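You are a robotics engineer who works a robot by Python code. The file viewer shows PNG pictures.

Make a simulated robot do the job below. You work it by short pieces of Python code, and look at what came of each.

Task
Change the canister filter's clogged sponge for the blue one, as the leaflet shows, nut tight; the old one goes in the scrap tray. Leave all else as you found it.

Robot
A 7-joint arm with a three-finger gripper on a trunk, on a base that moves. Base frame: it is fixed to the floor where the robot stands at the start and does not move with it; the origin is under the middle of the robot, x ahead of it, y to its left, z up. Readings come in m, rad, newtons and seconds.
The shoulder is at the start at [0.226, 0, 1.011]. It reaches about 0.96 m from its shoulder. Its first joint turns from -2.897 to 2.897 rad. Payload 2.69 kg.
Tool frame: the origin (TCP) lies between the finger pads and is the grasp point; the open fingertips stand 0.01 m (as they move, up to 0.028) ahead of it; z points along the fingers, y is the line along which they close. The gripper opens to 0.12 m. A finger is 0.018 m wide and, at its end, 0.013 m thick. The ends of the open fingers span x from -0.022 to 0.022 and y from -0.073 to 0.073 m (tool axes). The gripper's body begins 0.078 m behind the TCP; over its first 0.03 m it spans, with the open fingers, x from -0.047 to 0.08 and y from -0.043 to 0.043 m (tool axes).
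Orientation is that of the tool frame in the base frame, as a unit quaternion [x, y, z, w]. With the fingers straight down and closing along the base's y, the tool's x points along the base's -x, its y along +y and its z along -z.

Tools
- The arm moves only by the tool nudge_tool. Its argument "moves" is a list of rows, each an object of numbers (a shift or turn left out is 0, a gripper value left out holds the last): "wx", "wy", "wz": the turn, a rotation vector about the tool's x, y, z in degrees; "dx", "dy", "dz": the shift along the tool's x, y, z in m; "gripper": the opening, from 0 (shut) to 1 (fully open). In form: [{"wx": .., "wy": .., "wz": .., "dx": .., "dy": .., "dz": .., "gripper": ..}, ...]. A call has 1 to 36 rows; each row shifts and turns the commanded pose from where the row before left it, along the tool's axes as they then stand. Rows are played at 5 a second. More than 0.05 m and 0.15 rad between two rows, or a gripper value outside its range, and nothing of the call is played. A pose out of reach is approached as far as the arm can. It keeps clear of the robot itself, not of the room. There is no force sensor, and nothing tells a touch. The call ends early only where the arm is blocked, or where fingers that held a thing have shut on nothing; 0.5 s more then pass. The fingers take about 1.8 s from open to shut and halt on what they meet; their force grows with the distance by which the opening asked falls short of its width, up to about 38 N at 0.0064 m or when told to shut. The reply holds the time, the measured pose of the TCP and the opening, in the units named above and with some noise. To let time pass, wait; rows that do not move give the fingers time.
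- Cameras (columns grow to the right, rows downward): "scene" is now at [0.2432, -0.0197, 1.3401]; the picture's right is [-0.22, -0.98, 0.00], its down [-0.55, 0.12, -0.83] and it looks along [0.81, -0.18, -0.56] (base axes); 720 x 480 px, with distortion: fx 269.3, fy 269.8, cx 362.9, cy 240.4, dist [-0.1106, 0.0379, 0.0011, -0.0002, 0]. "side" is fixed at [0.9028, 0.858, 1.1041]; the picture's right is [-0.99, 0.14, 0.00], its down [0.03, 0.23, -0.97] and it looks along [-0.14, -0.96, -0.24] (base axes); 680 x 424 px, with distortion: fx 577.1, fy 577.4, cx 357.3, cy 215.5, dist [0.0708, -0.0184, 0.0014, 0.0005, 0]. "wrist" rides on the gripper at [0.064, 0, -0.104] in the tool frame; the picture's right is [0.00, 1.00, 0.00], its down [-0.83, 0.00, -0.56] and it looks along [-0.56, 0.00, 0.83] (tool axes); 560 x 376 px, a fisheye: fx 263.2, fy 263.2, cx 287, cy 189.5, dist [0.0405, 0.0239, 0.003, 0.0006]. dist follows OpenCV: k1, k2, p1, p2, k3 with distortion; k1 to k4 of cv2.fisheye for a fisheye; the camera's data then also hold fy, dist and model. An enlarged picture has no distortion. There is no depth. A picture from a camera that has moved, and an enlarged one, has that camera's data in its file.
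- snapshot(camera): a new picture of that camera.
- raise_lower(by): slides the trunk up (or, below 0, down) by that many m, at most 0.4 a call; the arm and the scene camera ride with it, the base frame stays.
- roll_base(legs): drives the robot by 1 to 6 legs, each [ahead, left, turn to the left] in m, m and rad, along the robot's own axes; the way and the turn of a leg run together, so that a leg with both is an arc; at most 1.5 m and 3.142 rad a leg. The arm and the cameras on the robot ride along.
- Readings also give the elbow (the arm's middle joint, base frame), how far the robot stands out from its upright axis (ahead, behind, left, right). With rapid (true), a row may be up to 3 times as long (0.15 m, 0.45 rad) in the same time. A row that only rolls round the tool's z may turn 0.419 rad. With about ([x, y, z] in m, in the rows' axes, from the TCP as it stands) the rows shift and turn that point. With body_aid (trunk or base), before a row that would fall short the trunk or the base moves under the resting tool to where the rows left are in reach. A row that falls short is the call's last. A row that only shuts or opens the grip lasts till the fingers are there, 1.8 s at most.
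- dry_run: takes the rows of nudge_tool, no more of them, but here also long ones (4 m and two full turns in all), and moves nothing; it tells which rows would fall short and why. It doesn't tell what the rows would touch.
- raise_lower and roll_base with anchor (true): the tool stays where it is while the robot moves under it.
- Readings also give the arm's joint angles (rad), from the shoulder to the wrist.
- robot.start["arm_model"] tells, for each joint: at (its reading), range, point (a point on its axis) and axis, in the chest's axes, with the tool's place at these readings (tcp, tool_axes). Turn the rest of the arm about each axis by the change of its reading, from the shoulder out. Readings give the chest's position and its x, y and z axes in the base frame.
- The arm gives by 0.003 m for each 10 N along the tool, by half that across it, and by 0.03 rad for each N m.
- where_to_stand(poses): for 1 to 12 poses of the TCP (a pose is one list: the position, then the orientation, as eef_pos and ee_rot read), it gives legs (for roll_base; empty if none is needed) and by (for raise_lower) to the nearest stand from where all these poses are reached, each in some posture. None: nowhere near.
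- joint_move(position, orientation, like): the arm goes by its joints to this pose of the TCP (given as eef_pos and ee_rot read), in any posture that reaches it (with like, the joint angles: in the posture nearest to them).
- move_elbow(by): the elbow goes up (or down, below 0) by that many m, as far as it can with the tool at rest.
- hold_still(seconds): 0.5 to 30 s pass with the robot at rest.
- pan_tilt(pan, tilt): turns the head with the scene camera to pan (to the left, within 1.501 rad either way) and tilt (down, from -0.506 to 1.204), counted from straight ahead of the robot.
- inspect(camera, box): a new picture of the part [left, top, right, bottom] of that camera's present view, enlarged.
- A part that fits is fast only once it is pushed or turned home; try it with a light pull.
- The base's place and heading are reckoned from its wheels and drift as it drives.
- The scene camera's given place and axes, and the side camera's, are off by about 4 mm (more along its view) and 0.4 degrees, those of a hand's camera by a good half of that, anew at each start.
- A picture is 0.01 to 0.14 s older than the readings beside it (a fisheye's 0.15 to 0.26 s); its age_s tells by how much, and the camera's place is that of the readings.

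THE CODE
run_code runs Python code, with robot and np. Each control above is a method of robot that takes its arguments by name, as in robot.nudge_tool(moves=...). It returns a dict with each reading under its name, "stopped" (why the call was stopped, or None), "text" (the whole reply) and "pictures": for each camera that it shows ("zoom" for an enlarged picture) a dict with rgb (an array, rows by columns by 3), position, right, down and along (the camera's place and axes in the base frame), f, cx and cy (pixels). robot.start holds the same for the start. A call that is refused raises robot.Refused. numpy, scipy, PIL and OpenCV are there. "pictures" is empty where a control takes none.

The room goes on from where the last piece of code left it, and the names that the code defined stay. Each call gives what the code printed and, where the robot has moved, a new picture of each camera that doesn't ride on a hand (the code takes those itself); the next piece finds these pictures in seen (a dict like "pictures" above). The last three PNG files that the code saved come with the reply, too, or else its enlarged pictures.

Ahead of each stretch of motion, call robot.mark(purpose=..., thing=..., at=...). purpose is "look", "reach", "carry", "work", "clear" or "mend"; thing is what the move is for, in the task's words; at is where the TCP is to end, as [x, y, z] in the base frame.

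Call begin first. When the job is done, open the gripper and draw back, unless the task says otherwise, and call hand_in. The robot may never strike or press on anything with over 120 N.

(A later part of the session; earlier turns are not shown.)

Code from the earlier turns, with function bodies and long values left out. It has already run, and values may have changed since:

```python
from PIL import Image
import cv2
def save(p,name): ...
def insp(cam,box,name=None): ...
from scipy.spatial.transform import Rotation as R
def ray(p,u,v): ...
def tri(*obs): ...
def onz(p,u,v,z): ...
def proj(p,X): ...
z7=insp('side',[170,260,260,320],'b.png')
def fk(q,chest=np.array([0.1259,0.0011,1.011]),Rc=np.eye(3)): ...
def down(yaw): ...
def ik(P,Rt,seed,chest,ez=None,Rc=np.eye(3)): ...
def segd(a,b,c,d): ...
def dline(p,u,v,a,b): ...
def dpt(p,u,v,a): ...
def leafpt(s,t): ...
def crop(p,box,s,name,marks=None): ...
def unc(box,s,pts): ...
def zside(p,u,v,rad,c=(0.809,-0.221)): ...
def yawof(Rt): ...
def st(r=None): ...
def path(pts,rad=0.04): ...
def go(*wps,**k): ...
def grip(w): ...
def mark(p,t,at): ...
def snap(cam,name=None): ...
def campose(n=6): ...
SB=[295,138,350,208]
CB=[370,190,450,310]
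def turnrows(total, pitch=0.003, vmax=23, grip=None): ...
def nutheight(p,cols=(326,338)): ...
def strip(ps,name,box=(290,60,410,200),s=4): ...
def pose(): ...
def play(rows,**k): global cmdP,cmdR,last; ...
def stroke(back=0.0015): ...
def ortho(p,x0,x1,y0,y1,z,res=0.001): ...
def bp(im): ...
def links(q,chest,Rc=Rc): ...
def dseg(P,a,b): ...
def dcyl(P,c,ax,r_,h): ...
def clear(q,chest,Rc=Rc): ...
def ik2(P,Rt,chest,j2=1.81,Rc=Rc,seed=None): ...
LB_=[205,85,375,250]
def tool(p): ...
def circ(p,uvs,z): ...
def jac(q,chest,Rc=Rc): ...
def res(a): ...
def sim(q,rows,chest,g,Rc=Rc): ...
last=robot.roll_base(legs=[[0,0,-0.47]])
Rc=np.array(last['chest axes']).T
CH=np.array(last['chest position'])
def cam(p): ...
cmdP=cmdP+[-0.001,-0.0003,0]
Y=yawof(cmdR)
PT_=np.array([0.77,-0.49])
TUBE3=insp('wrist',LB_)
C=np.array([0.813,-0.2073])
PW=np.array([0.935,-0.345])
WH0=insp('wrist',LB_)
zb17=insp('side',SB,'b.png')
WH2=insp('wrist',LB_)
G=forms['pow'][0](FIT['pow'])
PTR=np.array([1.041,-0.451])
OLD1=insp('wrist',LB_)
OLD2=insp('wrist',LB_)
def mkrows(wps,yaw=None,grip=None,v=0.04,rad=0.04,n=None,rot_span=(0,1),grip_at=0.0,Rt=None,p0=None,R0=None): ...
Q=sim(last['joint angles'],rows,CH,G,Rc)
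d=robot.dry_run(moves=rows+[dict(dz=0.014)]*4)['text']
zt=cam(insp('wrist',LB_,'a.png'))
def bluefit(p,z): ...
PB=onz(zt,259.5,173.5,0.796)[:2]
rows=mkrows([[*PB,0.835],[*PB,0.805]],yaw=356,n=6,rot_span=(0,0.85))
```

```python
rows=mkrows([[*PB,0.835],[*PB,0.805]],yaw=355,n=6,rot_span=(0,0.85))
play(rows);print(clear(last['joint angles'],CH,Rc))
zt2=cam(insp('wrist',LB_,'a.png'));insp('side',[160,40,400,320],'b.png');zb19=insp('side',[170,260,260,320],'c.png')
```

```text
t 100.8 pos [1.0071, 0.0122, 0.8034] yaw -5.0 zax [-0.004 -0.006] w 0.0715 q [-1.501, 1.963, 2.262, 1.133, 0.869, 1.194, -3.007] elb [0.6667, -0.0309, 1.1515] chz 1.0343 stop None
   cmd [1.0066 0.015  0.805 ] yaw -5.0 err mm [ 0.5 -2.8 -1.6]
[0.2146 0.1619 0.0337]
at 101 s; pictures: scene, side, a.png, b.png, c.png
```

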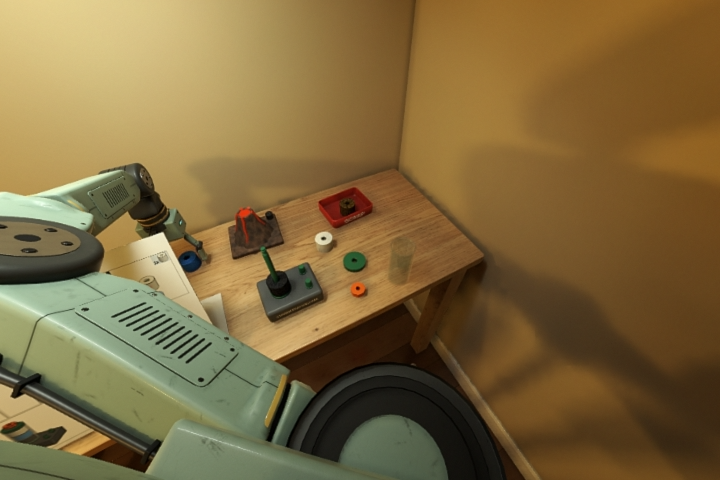

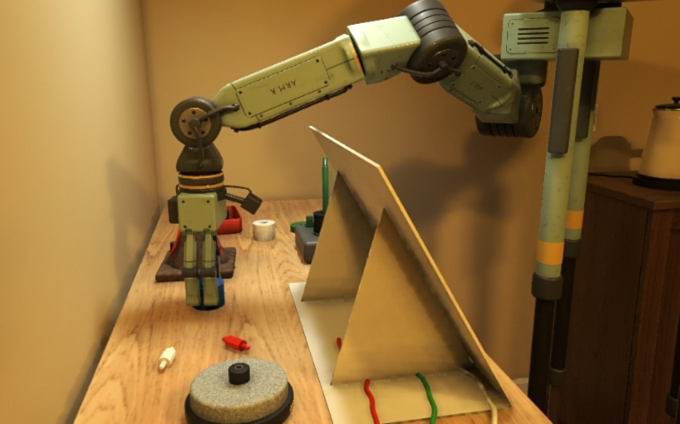

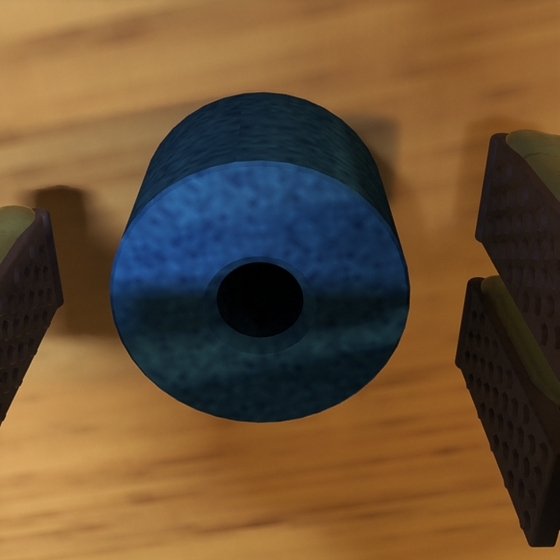

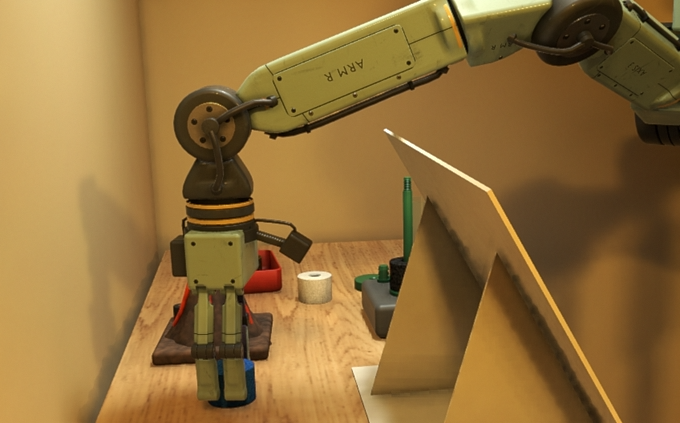

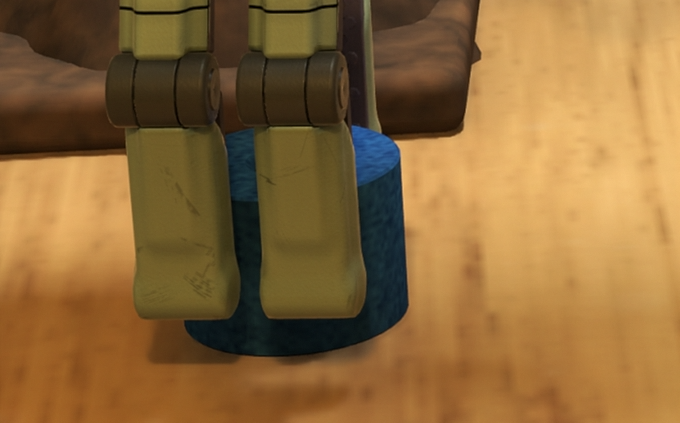

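```python
grip(0.043)
BL0=insp('wrist',LB_)
rows=mkrows([[*PB,1.005],[0.96,-0.20,1.025],[*C,1.025],[*C,1.006]],yaw=244,rad=[0.08,0.07,0.015],v=0.027,rot_span=(0.22,0.95))
Q=sim(last['joint angles'],rows,CH,G,Rc);print(len(rows),Q[-1].round(2),np.array([clear(q,CH,Rc).min() for q in Q]).round(3))
d=robot.dry_run(moves=rows)['text'];print(d);assert d.startswith('every')
mark('carry','blue sponge',[*C,0.891])
play(rows)
BL1=insp('wrist',LB_)
Image.fromarray(np.hstack([BL0['rgb'],BL1['rgb']])).save('a.png')
CB=[235,205,305,300]
zb20=insp('side',SB,'b.png');zs7=insp('scene',CB,'c.png')
```

```text
t 101.9 pos [1.0071, 0.0122, 0.8035] yaw -5.0 zax [-0.004 -0.006] w 0.0471 q [-1.501, 1.963, 2.26, 1.133, 0.869, 1.196, -3.009] elb [0.6667, -0.0309, 1.1515] chz 1.0343 stop None
   cmd [1.0066 0.015  0.805 ] yaw -5.0 err mm [ 0.5 -2.8 -1.5]
24 [-1.89  1.92  1.2   2.02  1.08  1.73 -1.96] [0.043 0.049 0.057 0.067 0.081 0.097 0.116 0.135 0.15  0.161 0.165 0.165
 0.164 0.164 0.166 0.17  0.175 0.181 0.187 0.193 0.198 0.195 0.191 0.19 ]
would fall short: row 4, 5, 6, 7, 8, 9, 10 (row 4: the arm would meet the robot's body; short by 0.016 m and 0.0 rad; another posture of the arm reaches the last pose; with body_aid the robot looks for a place from which the rows are in reach)
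Traceback (most recent call last):
  File "code54", line 6, in <module>
    d=robot.dry_run(moves=rows)['text'];print(d);assert d.startswith('every')
                                                        ~~~~~~~~~~~~^^^^^^^^^
AssertionError
at 102 s; pictures: scene, side, 195_zoom.png
```

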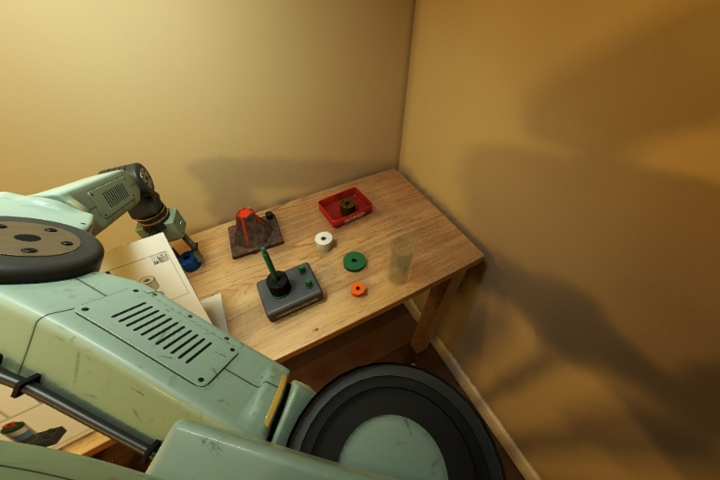

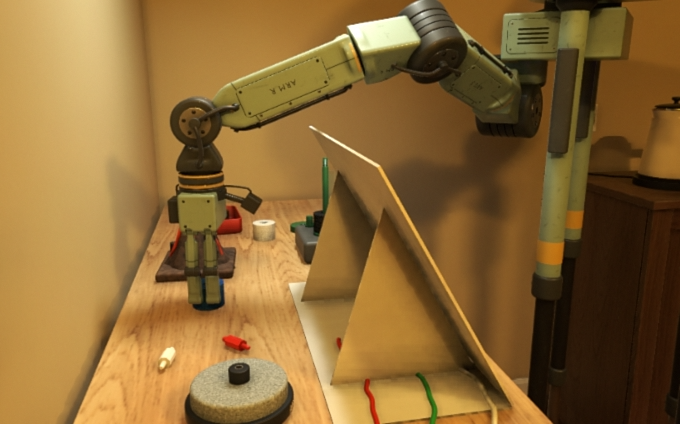

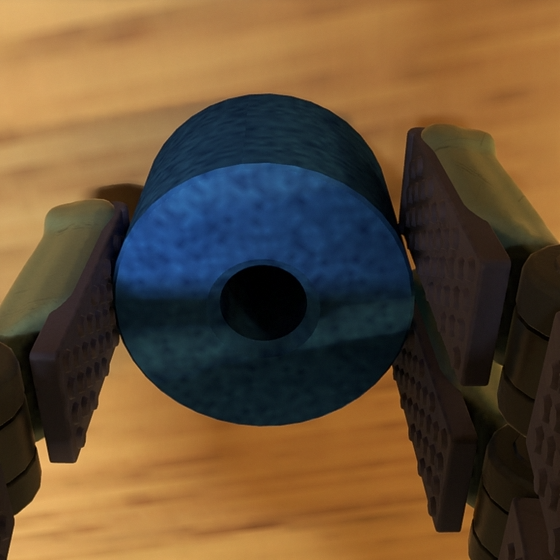

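```python
rows=mkrows([[*PB,1.005],[0.96,-0.20,1.025],[*C,1.025],[*C,1.006]],yaw=244,rad=[0.08,0.07,0.015],v=0.027,rot_span=(0.022,0.95))
Q=sim(last['joint angles'],rows,CH,G,Rc);print(len(rows),Q[-1].round(2),np.array([clear(q,CH,Rc).min() for q in Q]).round(3))
d=robot.dry_run(moves=rows)['text'];print(d);assert d.startswith('every')
mark('carry','blue sponge',[*C,0.891])
play(rows)
BL1=insp('wrist',LB_)
Image.fromarray(np.hstack([BL0['rgb'],BL1['rgb']])).save('a.png')
CB=[235,205,305,300]
zb20=insp('side',SB,'b.png');zs7=insp('scene',CB,'c.png')
```

```text
20 [-1.89  1.92  1.2   2.02  1.08  1.73 -1.96] [0.044 0.051 0.059 0.072 0.089 0.111 0.134 0.154 0.164 0.165 0.165 0.166
 0.169 0.176 0.183 0.19  0.197 0.198 0.192 0.19 ]
every row is in reach
t 106.3 pos [0.8127, -0.2102, 1.004] yaw -116.1 zax [-0.002 -0.001] w 0.0471 q [-1.887, 1.89, 1.187, 2.037, 1.105, 1.751, -1.976] elb [0.5586, 0.0346, 1.1595] chz 1.0344 stop None
   cmd [ 0.813  -0.2073  1.006 ] yaw -116.0 err mm [-0.3 -2.9 -2. ]
at 106 s; pictures: scene, side, a.png, b.png, c.png
```

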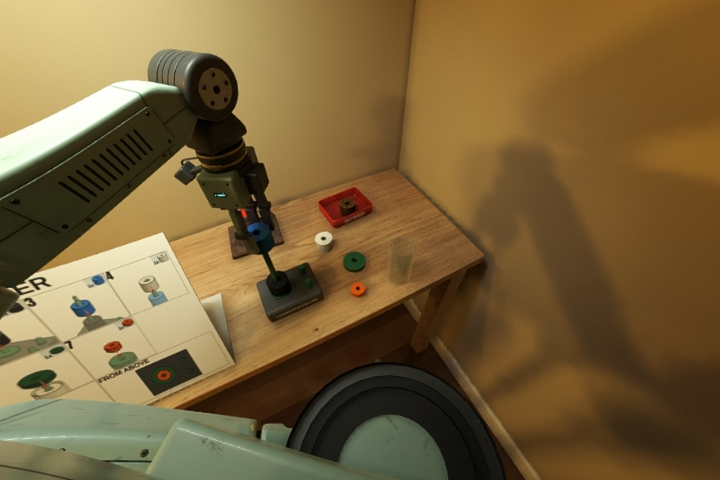

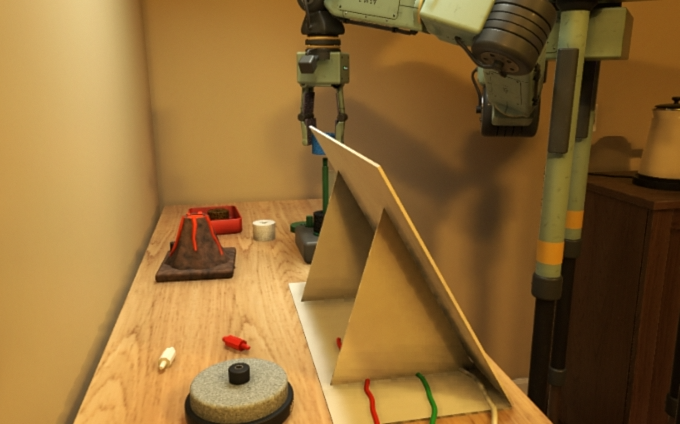

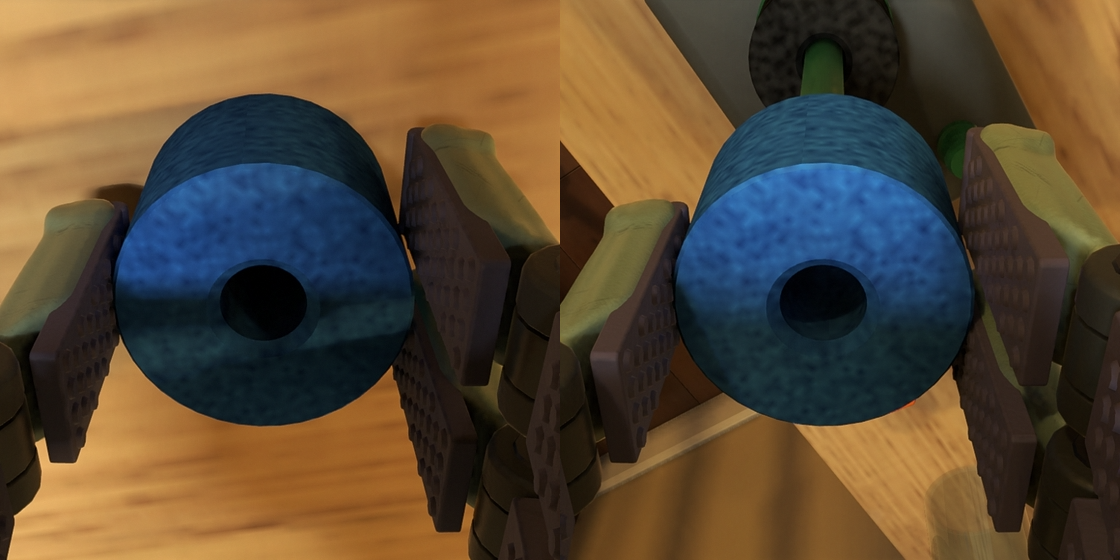

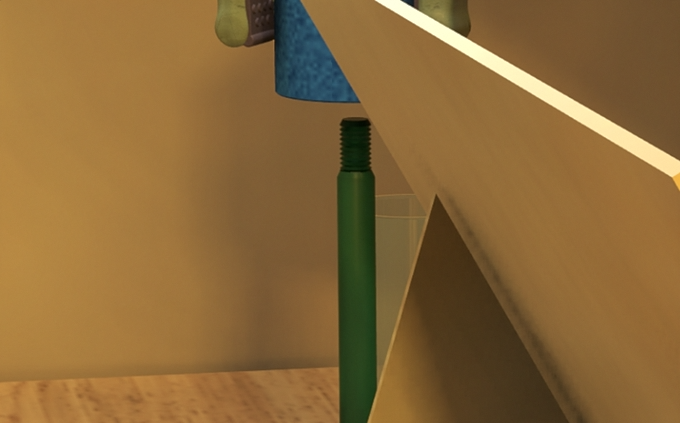

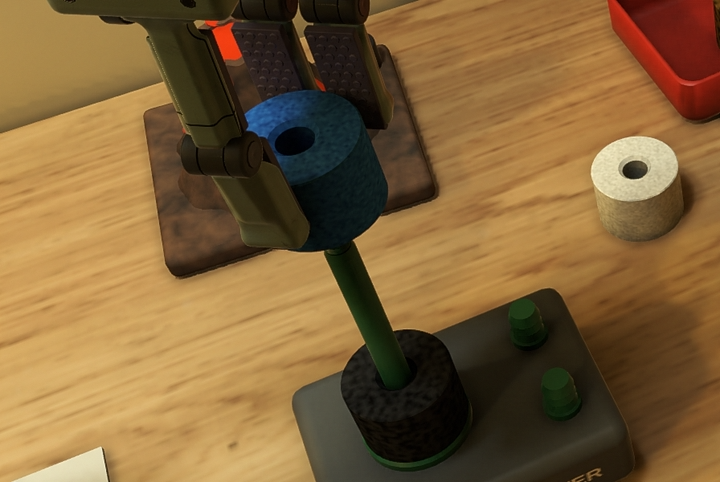

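```python
c=cam(BL1)
pb=[(115,298),(122,345),(150,388),(205,418),(265,426),(325,418),(380,388),(408,343),(414,298),(265,163),(200,176),(330,176)]
for z in (0.008,0.0095,0.011): print(z,circ(c,pb,cmdP[2]-z))
print('black',circ(c,[(188,50),(194,20),(205,0),(320,0),(333,22),(339,55),(334,85),(326,103),(195,85),(205,103)],0.846))
def edge(p,v,u0,u1,ch=lambda im:im[...,2]-im[...,0]):
    pr=ch(p['rgb'].astype(float))[v-3:v+4,u0:u1].mean(0);g=np.abs(np.diff(pr));i=g.argmax();w=g[max(i-2,0):i+3];return u0+0.5+(w*np.arange(max(i-2,0),max(i-2,0)+len(w))).sum()/w.sum()
rd=lambda im:im[...,0]
def rodu(p,v):
    a=[(edge(p,vv,330,346,rd)+edge(p,vv,366,380,rd))/2 for vv in (182,340)];return a[0]+(a[1]-a[0])*(v-182)/158
print(edge(zb20,80,265,290),rodu(zb20,80),rodu(zb20,260),edge(zb17,260,272,286,lambda im:im[...,1]),0.024*3498.7/1.083)
```

```text
0.008 (array([ 0.813 , -0.2077,  0.0245]), np.float64(0.0006636006464471426))
0.0095 (array([ 0.8126, -0.2085,  0.0248]), np.float64(0.0006724088507771009))
0.011 (array([ 0.8122, -0.2093,  0.0252]), np.float64(0.0006812122405730828))
black (array([ 0.8136, -0.2043,  0.0241]), np.float64(0.0007759873031127351))
274.63575268817203 354.55622401415894 356.3434799012742 281.40909090909093 77.53351800554017
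at 106 s; pictures: none, as the robot has not moved
```

```python
zs8=insp('scene',[243,218,297,292]);print({k:v for k,v in zs8.items() if k!='rgb'})
g=(255*(zs8['rgb']/255.)**0.6).astype(np.uint8);zz=dict(zs8);zz['rgb']=g
crop(zz,[200,0,520,482],2.5,'a.png')
print('blue r side',113/z7['f']*((np.array([1.008,0.006,0.797])-z7['position'])@z7['along'])*np.cos(np.arctan((288-z7['cx'])/z7['f'])))
```

```text
{'position': array([ 0.4473, -0.2681,  1.3426]), 'right': array([-0.3748, -0.9271,  0.    ]), 'down': array([-0.6955,  0.2812, -0.6612]), 'along': array([ 0.613 , -0.2478, -0.7502]), 'f': 1715.5, 'cx': 962.6, 'cy': 146.2, 'age_s': 0.115}
blue r side 0.02353822243867192
at 106 s; pictures: a.png
```

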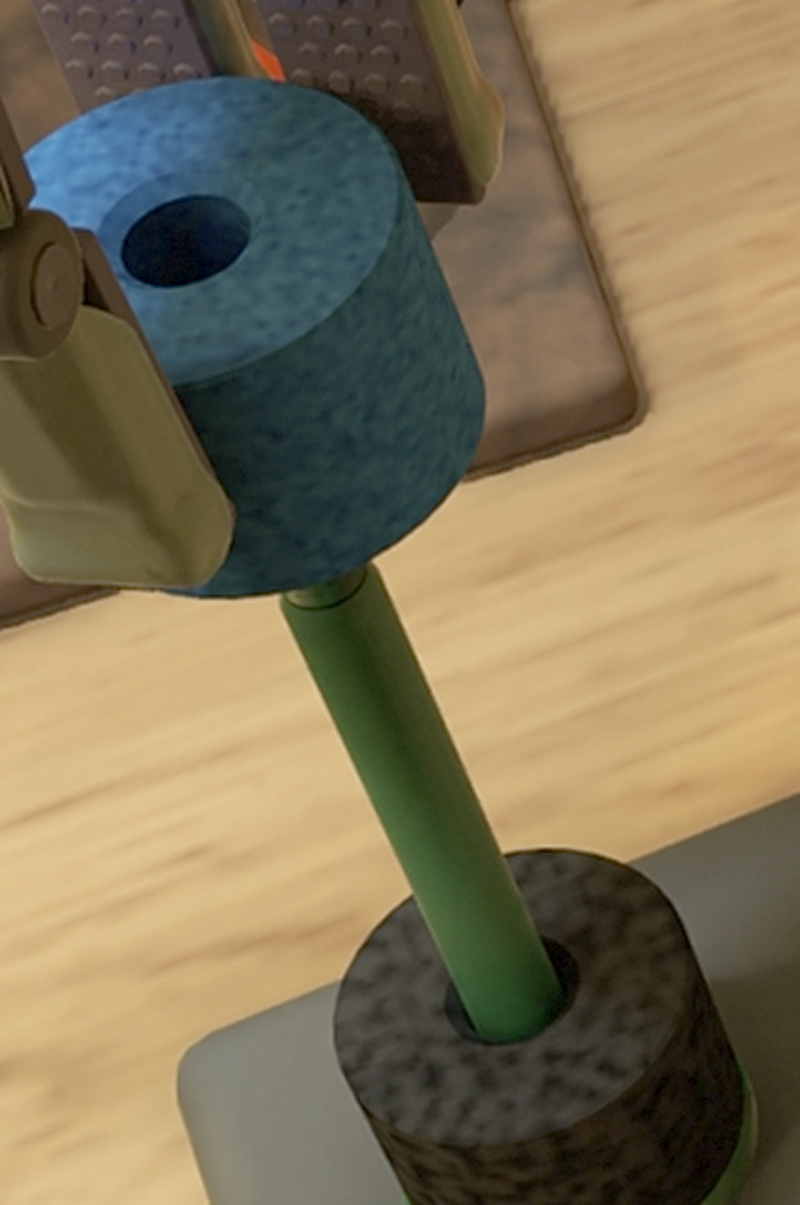

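```python
def lat(p,u,v,Cc=(0.817,-0.214)):
    o,d=ray(p,u,v);n=np.array([-d[1],d[0]]);n/=np.linalg.norm(n);return -((np.array(Cc)-o[:2])@n)*1000
U=lambda u,v:unc([200,0],2.5,[(u,v)])[0]
for n,uv in dict(hole=(186,241),rodL1=(294,635),rodR1=(390,597),rodL2=(450,978),rodR2=(541,937),blueR=(450,285),blueR2=(478,362),blackL=(338,1060),blackR=(686,935)).items(): print(n,round(lat(zs8,*U(*uv)),2))
```

```text
hole 0.65
rodL1 7.49
rodR1 -4.3
rodL2 7.68
rodR2 -4.96
blueR -23.66
blueR2 -23.55
blackL 24.72
blackR -22.5
at 106 s; pictures: none, as the robot has not moved
```

```python
CB2=C+[-0.0005,0.0012]
go([*CB2,1.0],[*CB2,0.892],v=0.011,rad=0.003)
BL2=insp('wrist',LB_)
Image.fromarray(np.hstack([BL1['rgb'],BL2['rgb']])).save('a.png')
SB2=[290,165,360,245]
zb21=insp('side',SB2,'b.png')
```

```text
t 108.8 pos [0.8121, -0.2091, 0.8904] yaw -116.1 zax [ 0.004 -0.002] w 0.0471 q [-1.904, 1.766, 1.408, 2.175, 1.318, 1.587, -2.011] elb [0.558, 0.0496, 1.1096] chz 1.0344 stop None
   cmd [ 0.8125 -0.2061  0.892 ] yaw -116.0 err mm [-0.4 -3.  -1.6]
at 109 s; pictures: scene, side, a.png, b.png
```

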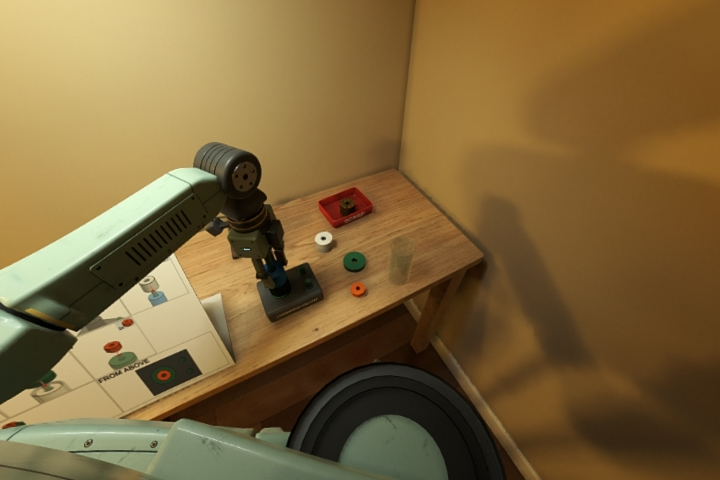

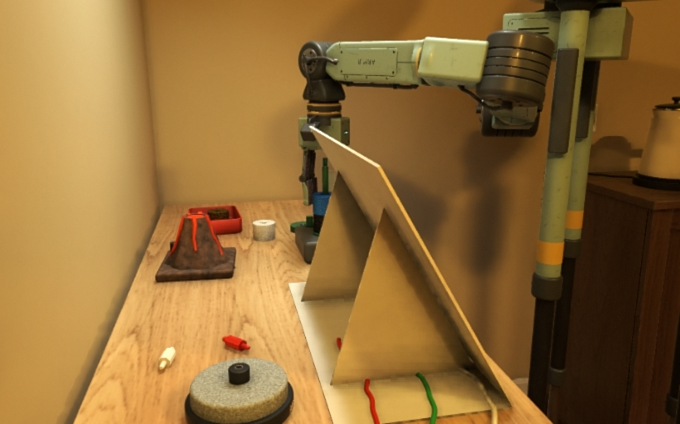

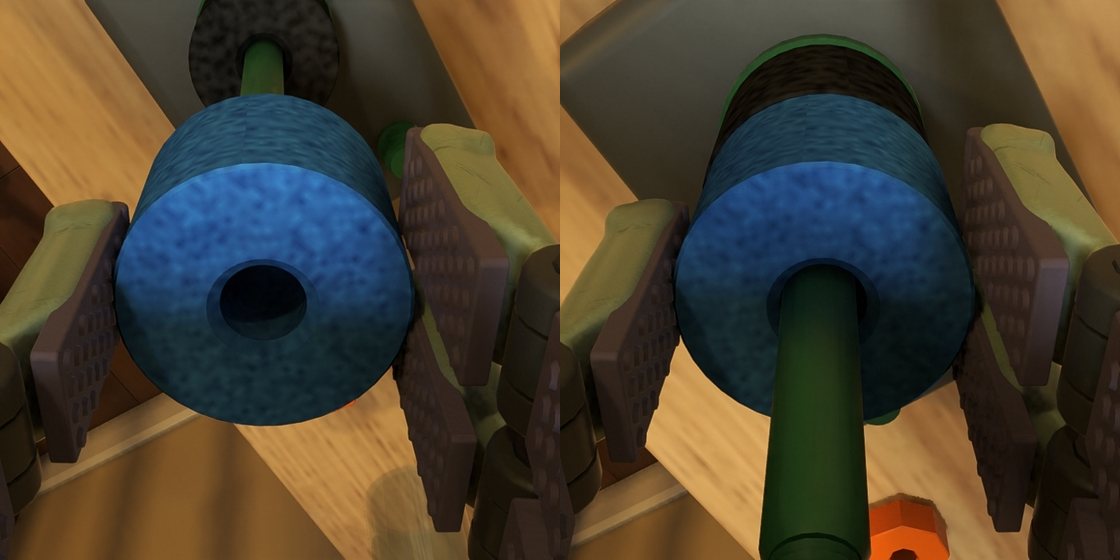

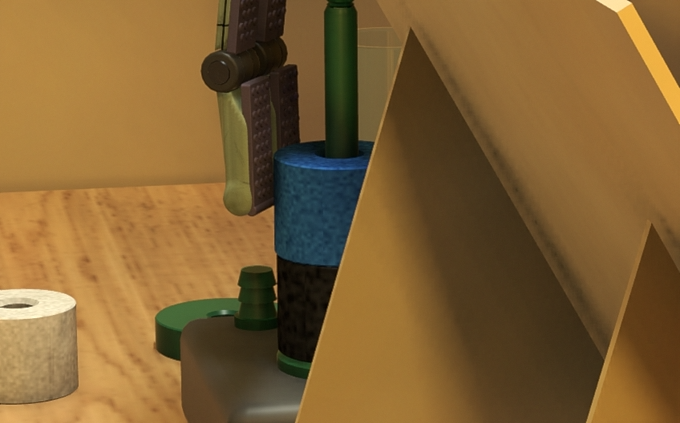

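```python
mark('clear','blue sponge',cmdP)
grip(0.068)
BL3=insp('wrist',LB_)
rows=mkrows([[*CB2,1.012],[*PW,0.995],[*PW,0.7955]],yaw=Y,rad=[0.026,0.1],v=0.028,rot_span=(0.1,0.75))
Q=sim(last['joint angles'],rows,CH,G,Rc);print(len(rows),Q[-1].round(2),np.array([clear(q,CH,Rc).min() for q in Q]).round(3))
d=robot.dry_run(moves=rows)['text'];print(d);assert d.startswith('every')
mark('reach','white ring',[*PW,0.7955])
play(rows);print(clear(last['joint angles'],CH,Rc))
WH3=insp('wrist',LB_)
Image.fromarray(np.hstack([BL3['rgb'],WH2['rgb'],WH3['rgb']])).save('a.png')
zb22=insp('side',SB2,'b.png')
```

```text
t 109.5 pos [0.8121, -0.2091, 0.8903] yaw -116.1 zax [ 0.004 -0.002] w 0.0679 q [-1.904, 1.766, 1.408, 2.175, 1.318, 1.587, -2.011] elb [0.5598, 0.0564, 1.1096] chz 1.0344 stop None
   cmd [ 0.8125 -0.2061  0.892 ] yaw -116.0 err mm [-0.4 -3.  -1.7]
23 [-1.36  1.63  1.63  1.78  1.53  1.5  -0.57] [0.108 0.112 0.119 0.129 0.142 0.157 0.176 0.183 0.175 0.165 0.156 0.141
 0.122 0.104 0.089 0.072 0.058 0.047 0.039 0.034 0.031 0.029 0.028]
every row is in reach
t 114.7 pos [0.9335, -0.3474, 0.7946] yaw 153.9 zax [-0.003 -0.005] w 0.0679 q [-1.36, 1.581, 1.588, 1.782, 1.56, 1.55, -0.571] elb [0.7186, -0.0564, 1.0371] chz 1.0329 stop None
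   cmd [ 0.935  -0.345   0.7955] yaw 153.8 err mm [-1.5 -2.4 -0.9]
[0.1158 0.049  0.0223]
at 115 s; pictures: scene, side, a.png, b.png
```

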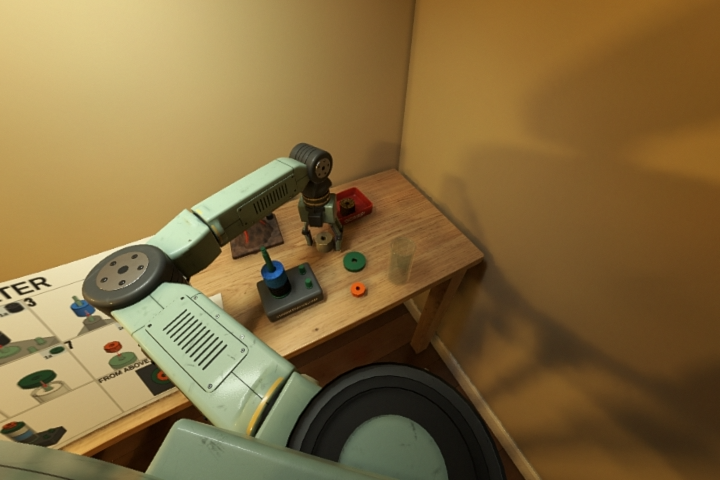

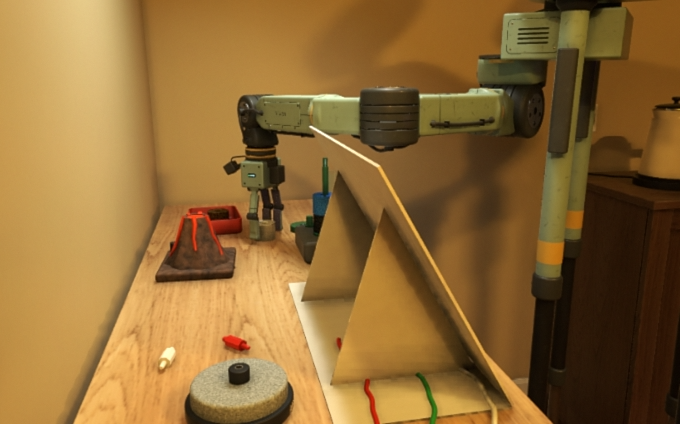

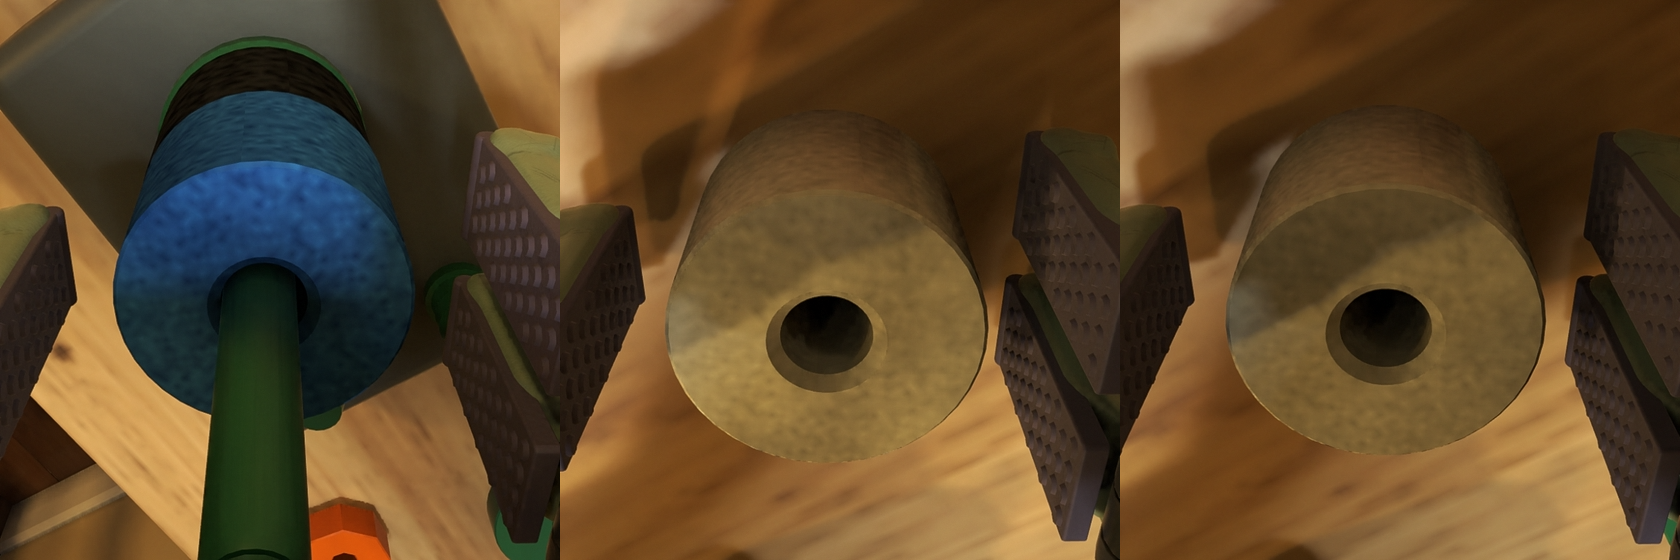

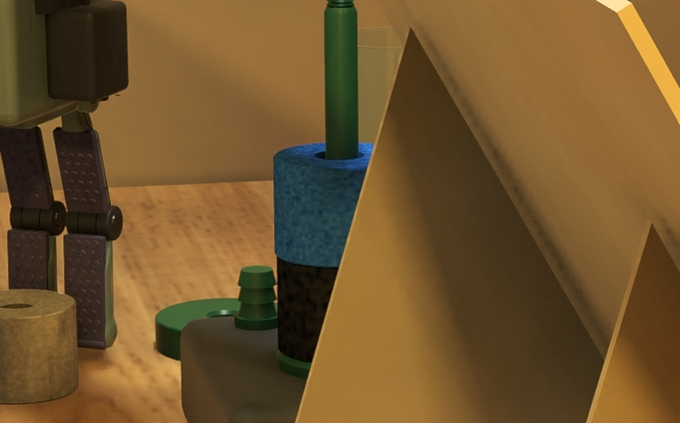

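```python
play([dict(dx=0.0008,gripper=0.06/0.12),dict(gripper=0.043/0.12)])
WH4=insp('wrist',LB_)
CW_=C+[0.0,0.0007]
rows=mkrows([[*cmdP[:2],1.005],[*CW_,1.02],[*CW_,0.996]],rad=[0.1,0.02],v=0.027)
Q=sim(last['joint angles'],rows,CH,G,Rc);print(len(rows),Q[-1].round(2),np.array([clear(q,CH,Rc).min() for q in Q]).round(3))
mark('carry','white ring',[*CW_,0.918])
play(rows)
WH5=insp('wrist',LB_)
Image.fromarray(np.hstack([WH0['rgb'],WH4['rgb'],WH5['rgb']])).save('a.png')
zb23=insp('side',SB,'b.png')
def sceneclose(name):
    z=insp('scene',[243,218,297,292]);zz=dict(z);zz['rgb']=(255*(z['rgb']/255.)**0.6).astype(np.uint8);crop(zz,[200,0,520,482],2.5,name);return z
zs9=sceneclose('c.png')
```

```text
t 115.7 pos [0.935, -0.3495, 0.7951] yaw 153.9 zax [-0.003 -0.005] w 0.0472 q [-1.358, 1.581, 1.587, 1.777, 1.56, 1.552, -0.569] elb [0.7186, -0.0607, 1.0391] chz 1.0329 stop None
   cmd [ 0.9357 -0.3454  0.7955] yaw 153.8 err mm [-0.7 -4.1 -0.4]
15 [-1.9   1.9   1.21  2.05  1.11  1.72 -0.4 ] [0.023 0.027 0.033 0.045 0.063 0.083 0.102 0.126 0.151 0.169 0.181 0.191
 0.191 0.184 0.182]
t 119.1 pos [0.8113, -0.2094, 0.9938] yaw 153.9 zax [-0.003 -0.005] w 0.0472 q [-1.883, 1.861, 1.19, 2.047, 1.127, 1.756, -0.412] elb [0.5634, 0.0411, 1.148] chz 1.0332 stop None
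   cmd [ 0.813  -0.2066  0.996 ] yaw 153.8 err mm [-1.7 -2.8 -2.2]
at 119 s; pictures: scene, side, a.png, b.png, c.png
```

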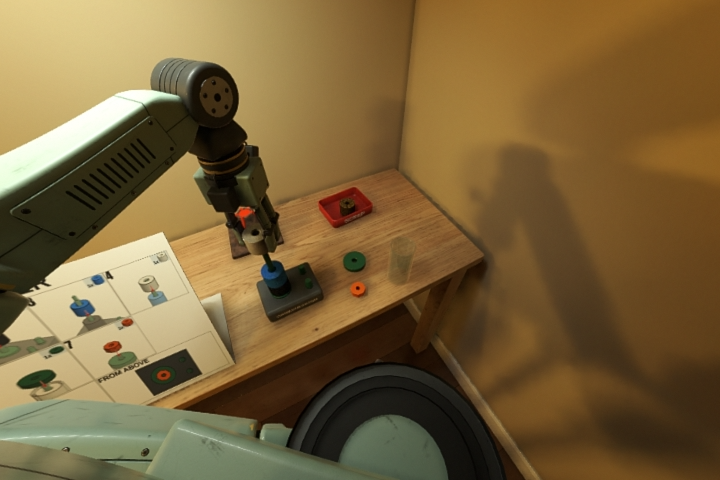

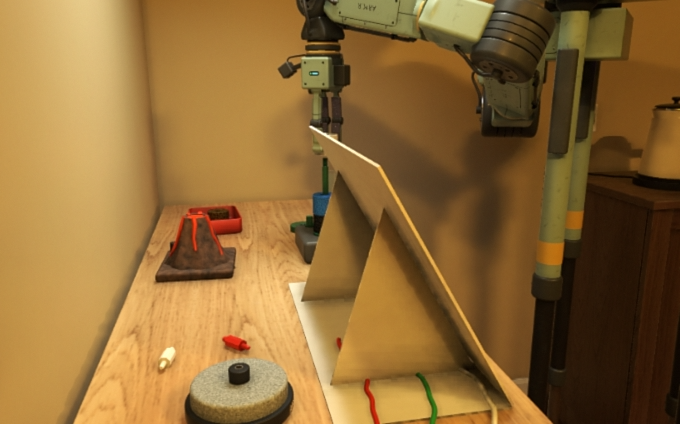

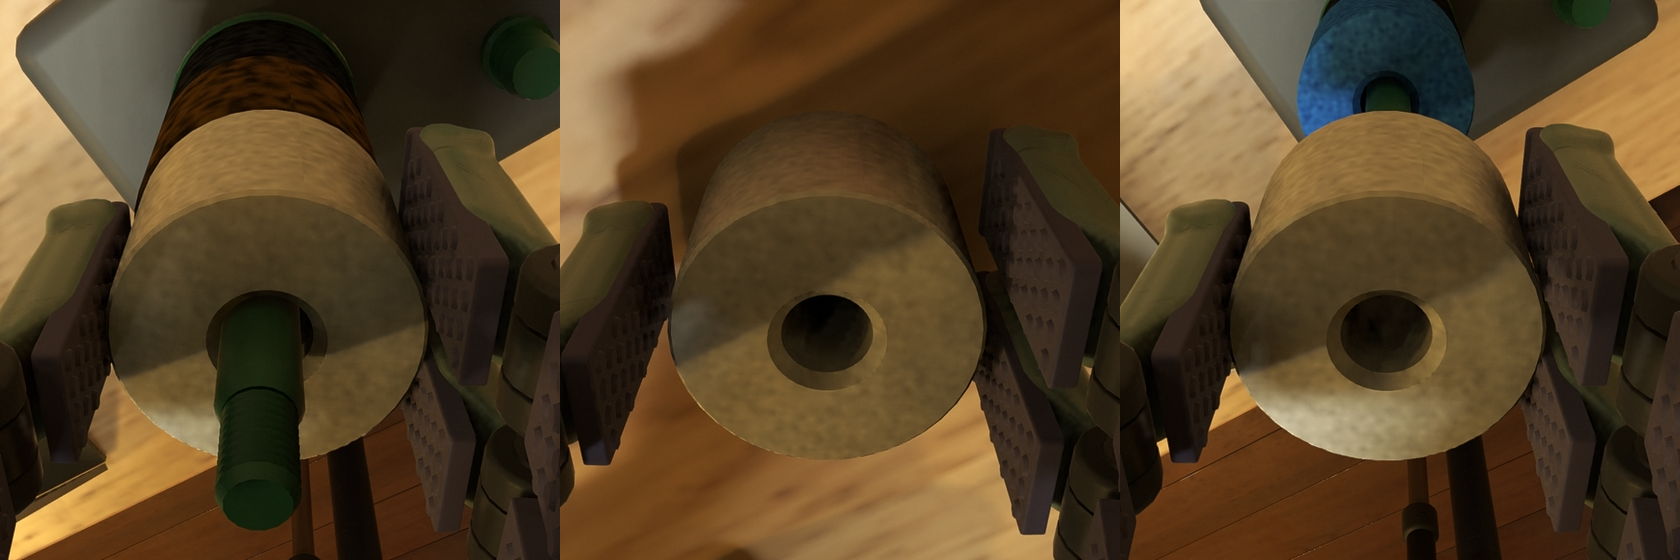

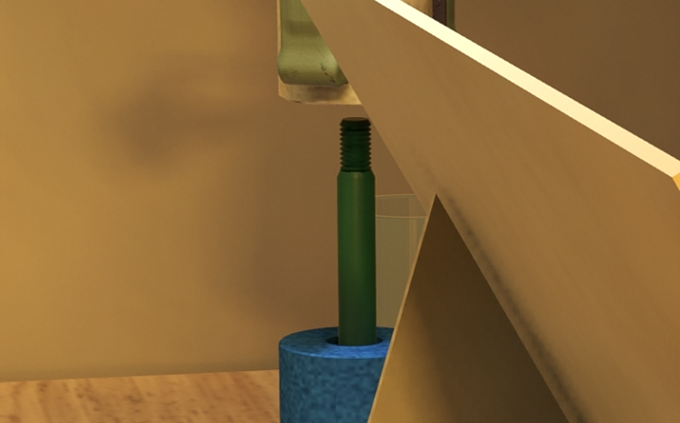

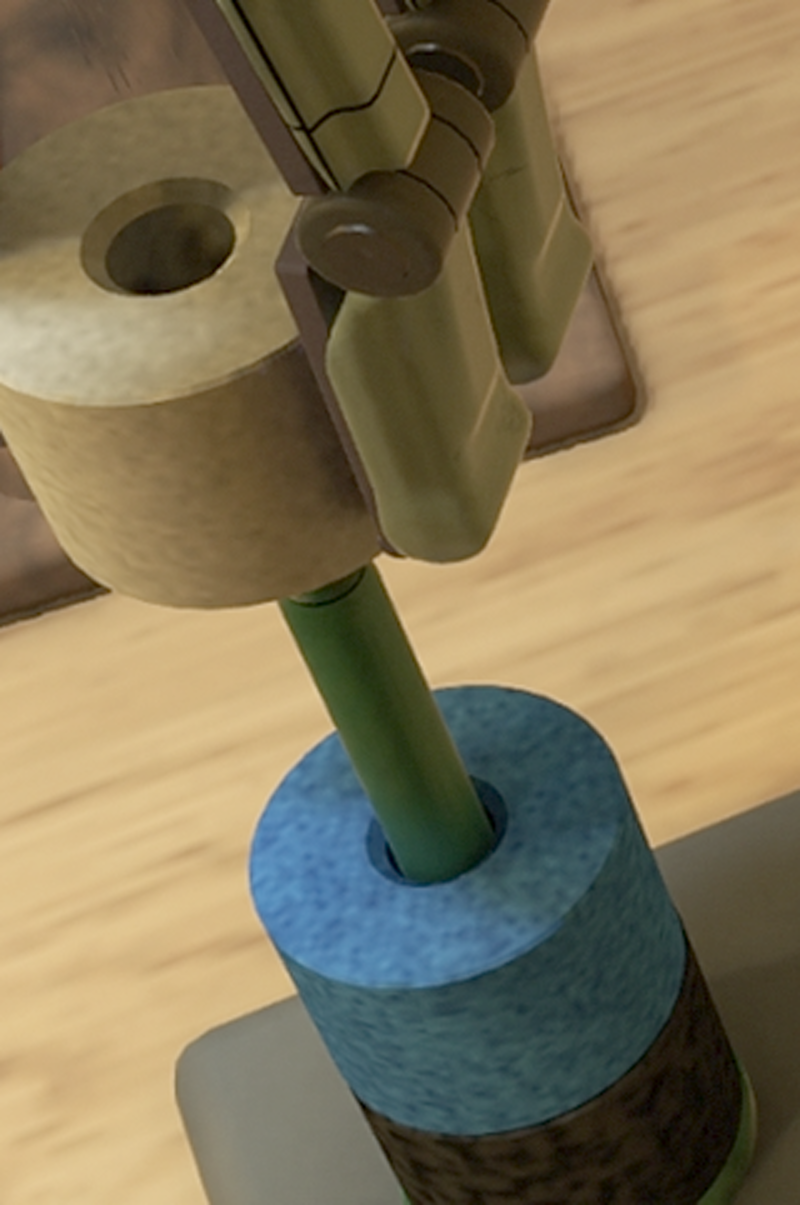

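```python
for n,uv in dict(hole=(170,250),rodL1=(291,632),rodR1=(388,595)).items(): print(n,round(lat(zs9,*U(*uv)),2))
CW_=C+[-0.0001,0.0003]
go([*CW_,0.99],[*CW_,0.918],v=0.011,rad=0.003)
WH6=insp('wrist',LB_,'a.png')
zb24=insp('side',SB,'b.png')
```

```text
hole 2.52
rodL1 7.65
rodR1 -4.2
t 121.0 pos [0.8112, -0.2096, 0.9184] yaw 153.9 zax [-0.003 -0.003] w 0.0472 q [-1.894, 1.772, 1.337, 2.147, 1.271, 1.651, -0.438] elb [0.5634, 0.0485, 1.1157] chz 1.0333 stop None
   cmd [ 0.8129 -0.207   0.918 ] yaw 153.8 err mm [-1.7 -2.6  0.4]
at 121 s; pictures: scene, side, a.png, b.png
```

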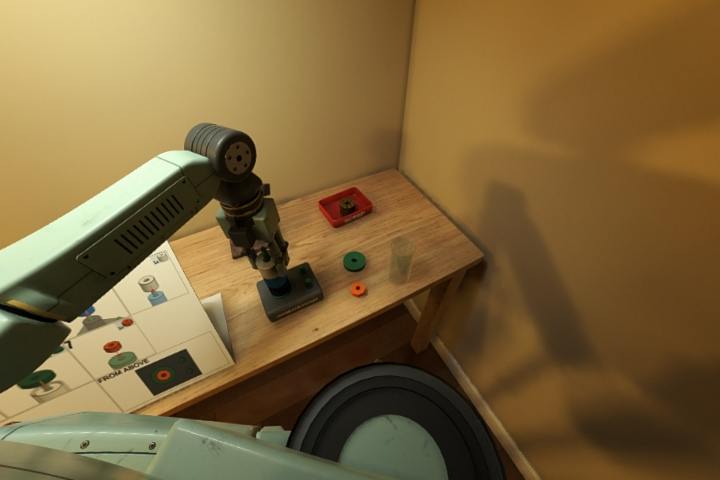

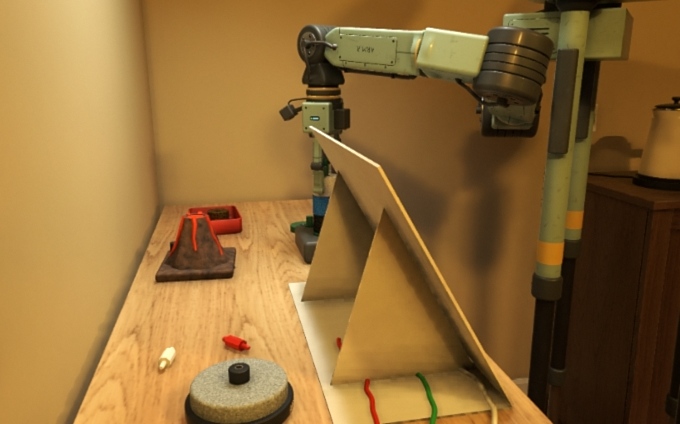

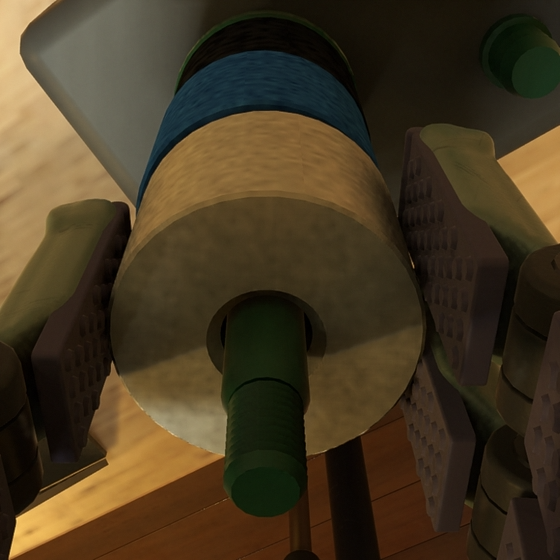

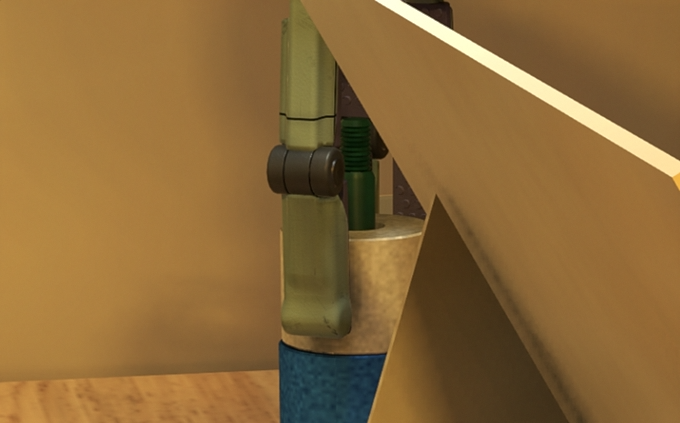

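```python
mark('clear','white ring',cmdP)
grip(0.066)
WH7=insp('wrist',LB_)
rows=mkrows([[*CW_,1.012],[*PT_,1.0],[*PT_,0.8706]],rad=[0.026,0.065],v=0.029,grip=0.08)
Q=sim(last['joint angles'],rows,CH,G,Rc);print(len(rows),Q[-1].round(2),np.array([clear(q,CH,Rc).min() for q in Q]).round(3))
mark('reach','clear tube',[*PT_,0.8706])
play(rows);print(clear(last['joint angles'],CH,Rc))
TUBE4=insp('wrist',LB_)
Image.fromarray(np.hstack([WH7['rgb'],TUBE3['rgb'],TUBE4['rgb']])).save('a.png')
zb25=insp('side',SB2,'b.png');zs10=sceneclose('c.png')
```

```text
t 121.8 pos [0.8111, -0.2097, 0.9184] yaw 153.9 zax [-0.002 -0.001] w 0.0655 q [-1.894, 1.773, 1.337, 2.149, 1.271, 1.651, -0.44] elb [0.5634, 0.0485, 1.1157] chz 1.0332 stop None
   cmd [ 0.8129 -0.207   0.918 ] yaw 153.8 err mm [-1.8 -2.7  0.4]
17 [-1.14  1.83  1.5   2.14  1.32  1.49 -1.15] [0.126 0.134 0.149 0.17  0.195 0.202 0.205 0.196 0.181 0.167 0.151 0.131
 0.112 0.098 0.088 0.082 0.08 ]
t 125.5 pos [0.7686, -0.4945, 0.8712] yaw 153.9 zax [-0.002 -0.001] w 0.0796 q [-1.134, 1.799, 1.491, 2.143, 1.335, 1.513, -1.159] elb [0.75, -0.1294, 1.1179] chz 1.0349 stop None
   cmd [ 0.77   -0.49    0.8706] yaw 153.8 err mm [-1.4 -4.5  0.6]
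[0.1249 0.0707 0.105 ]
at 126 s; pictures: scene, side, a.png, b.png, c.png
```

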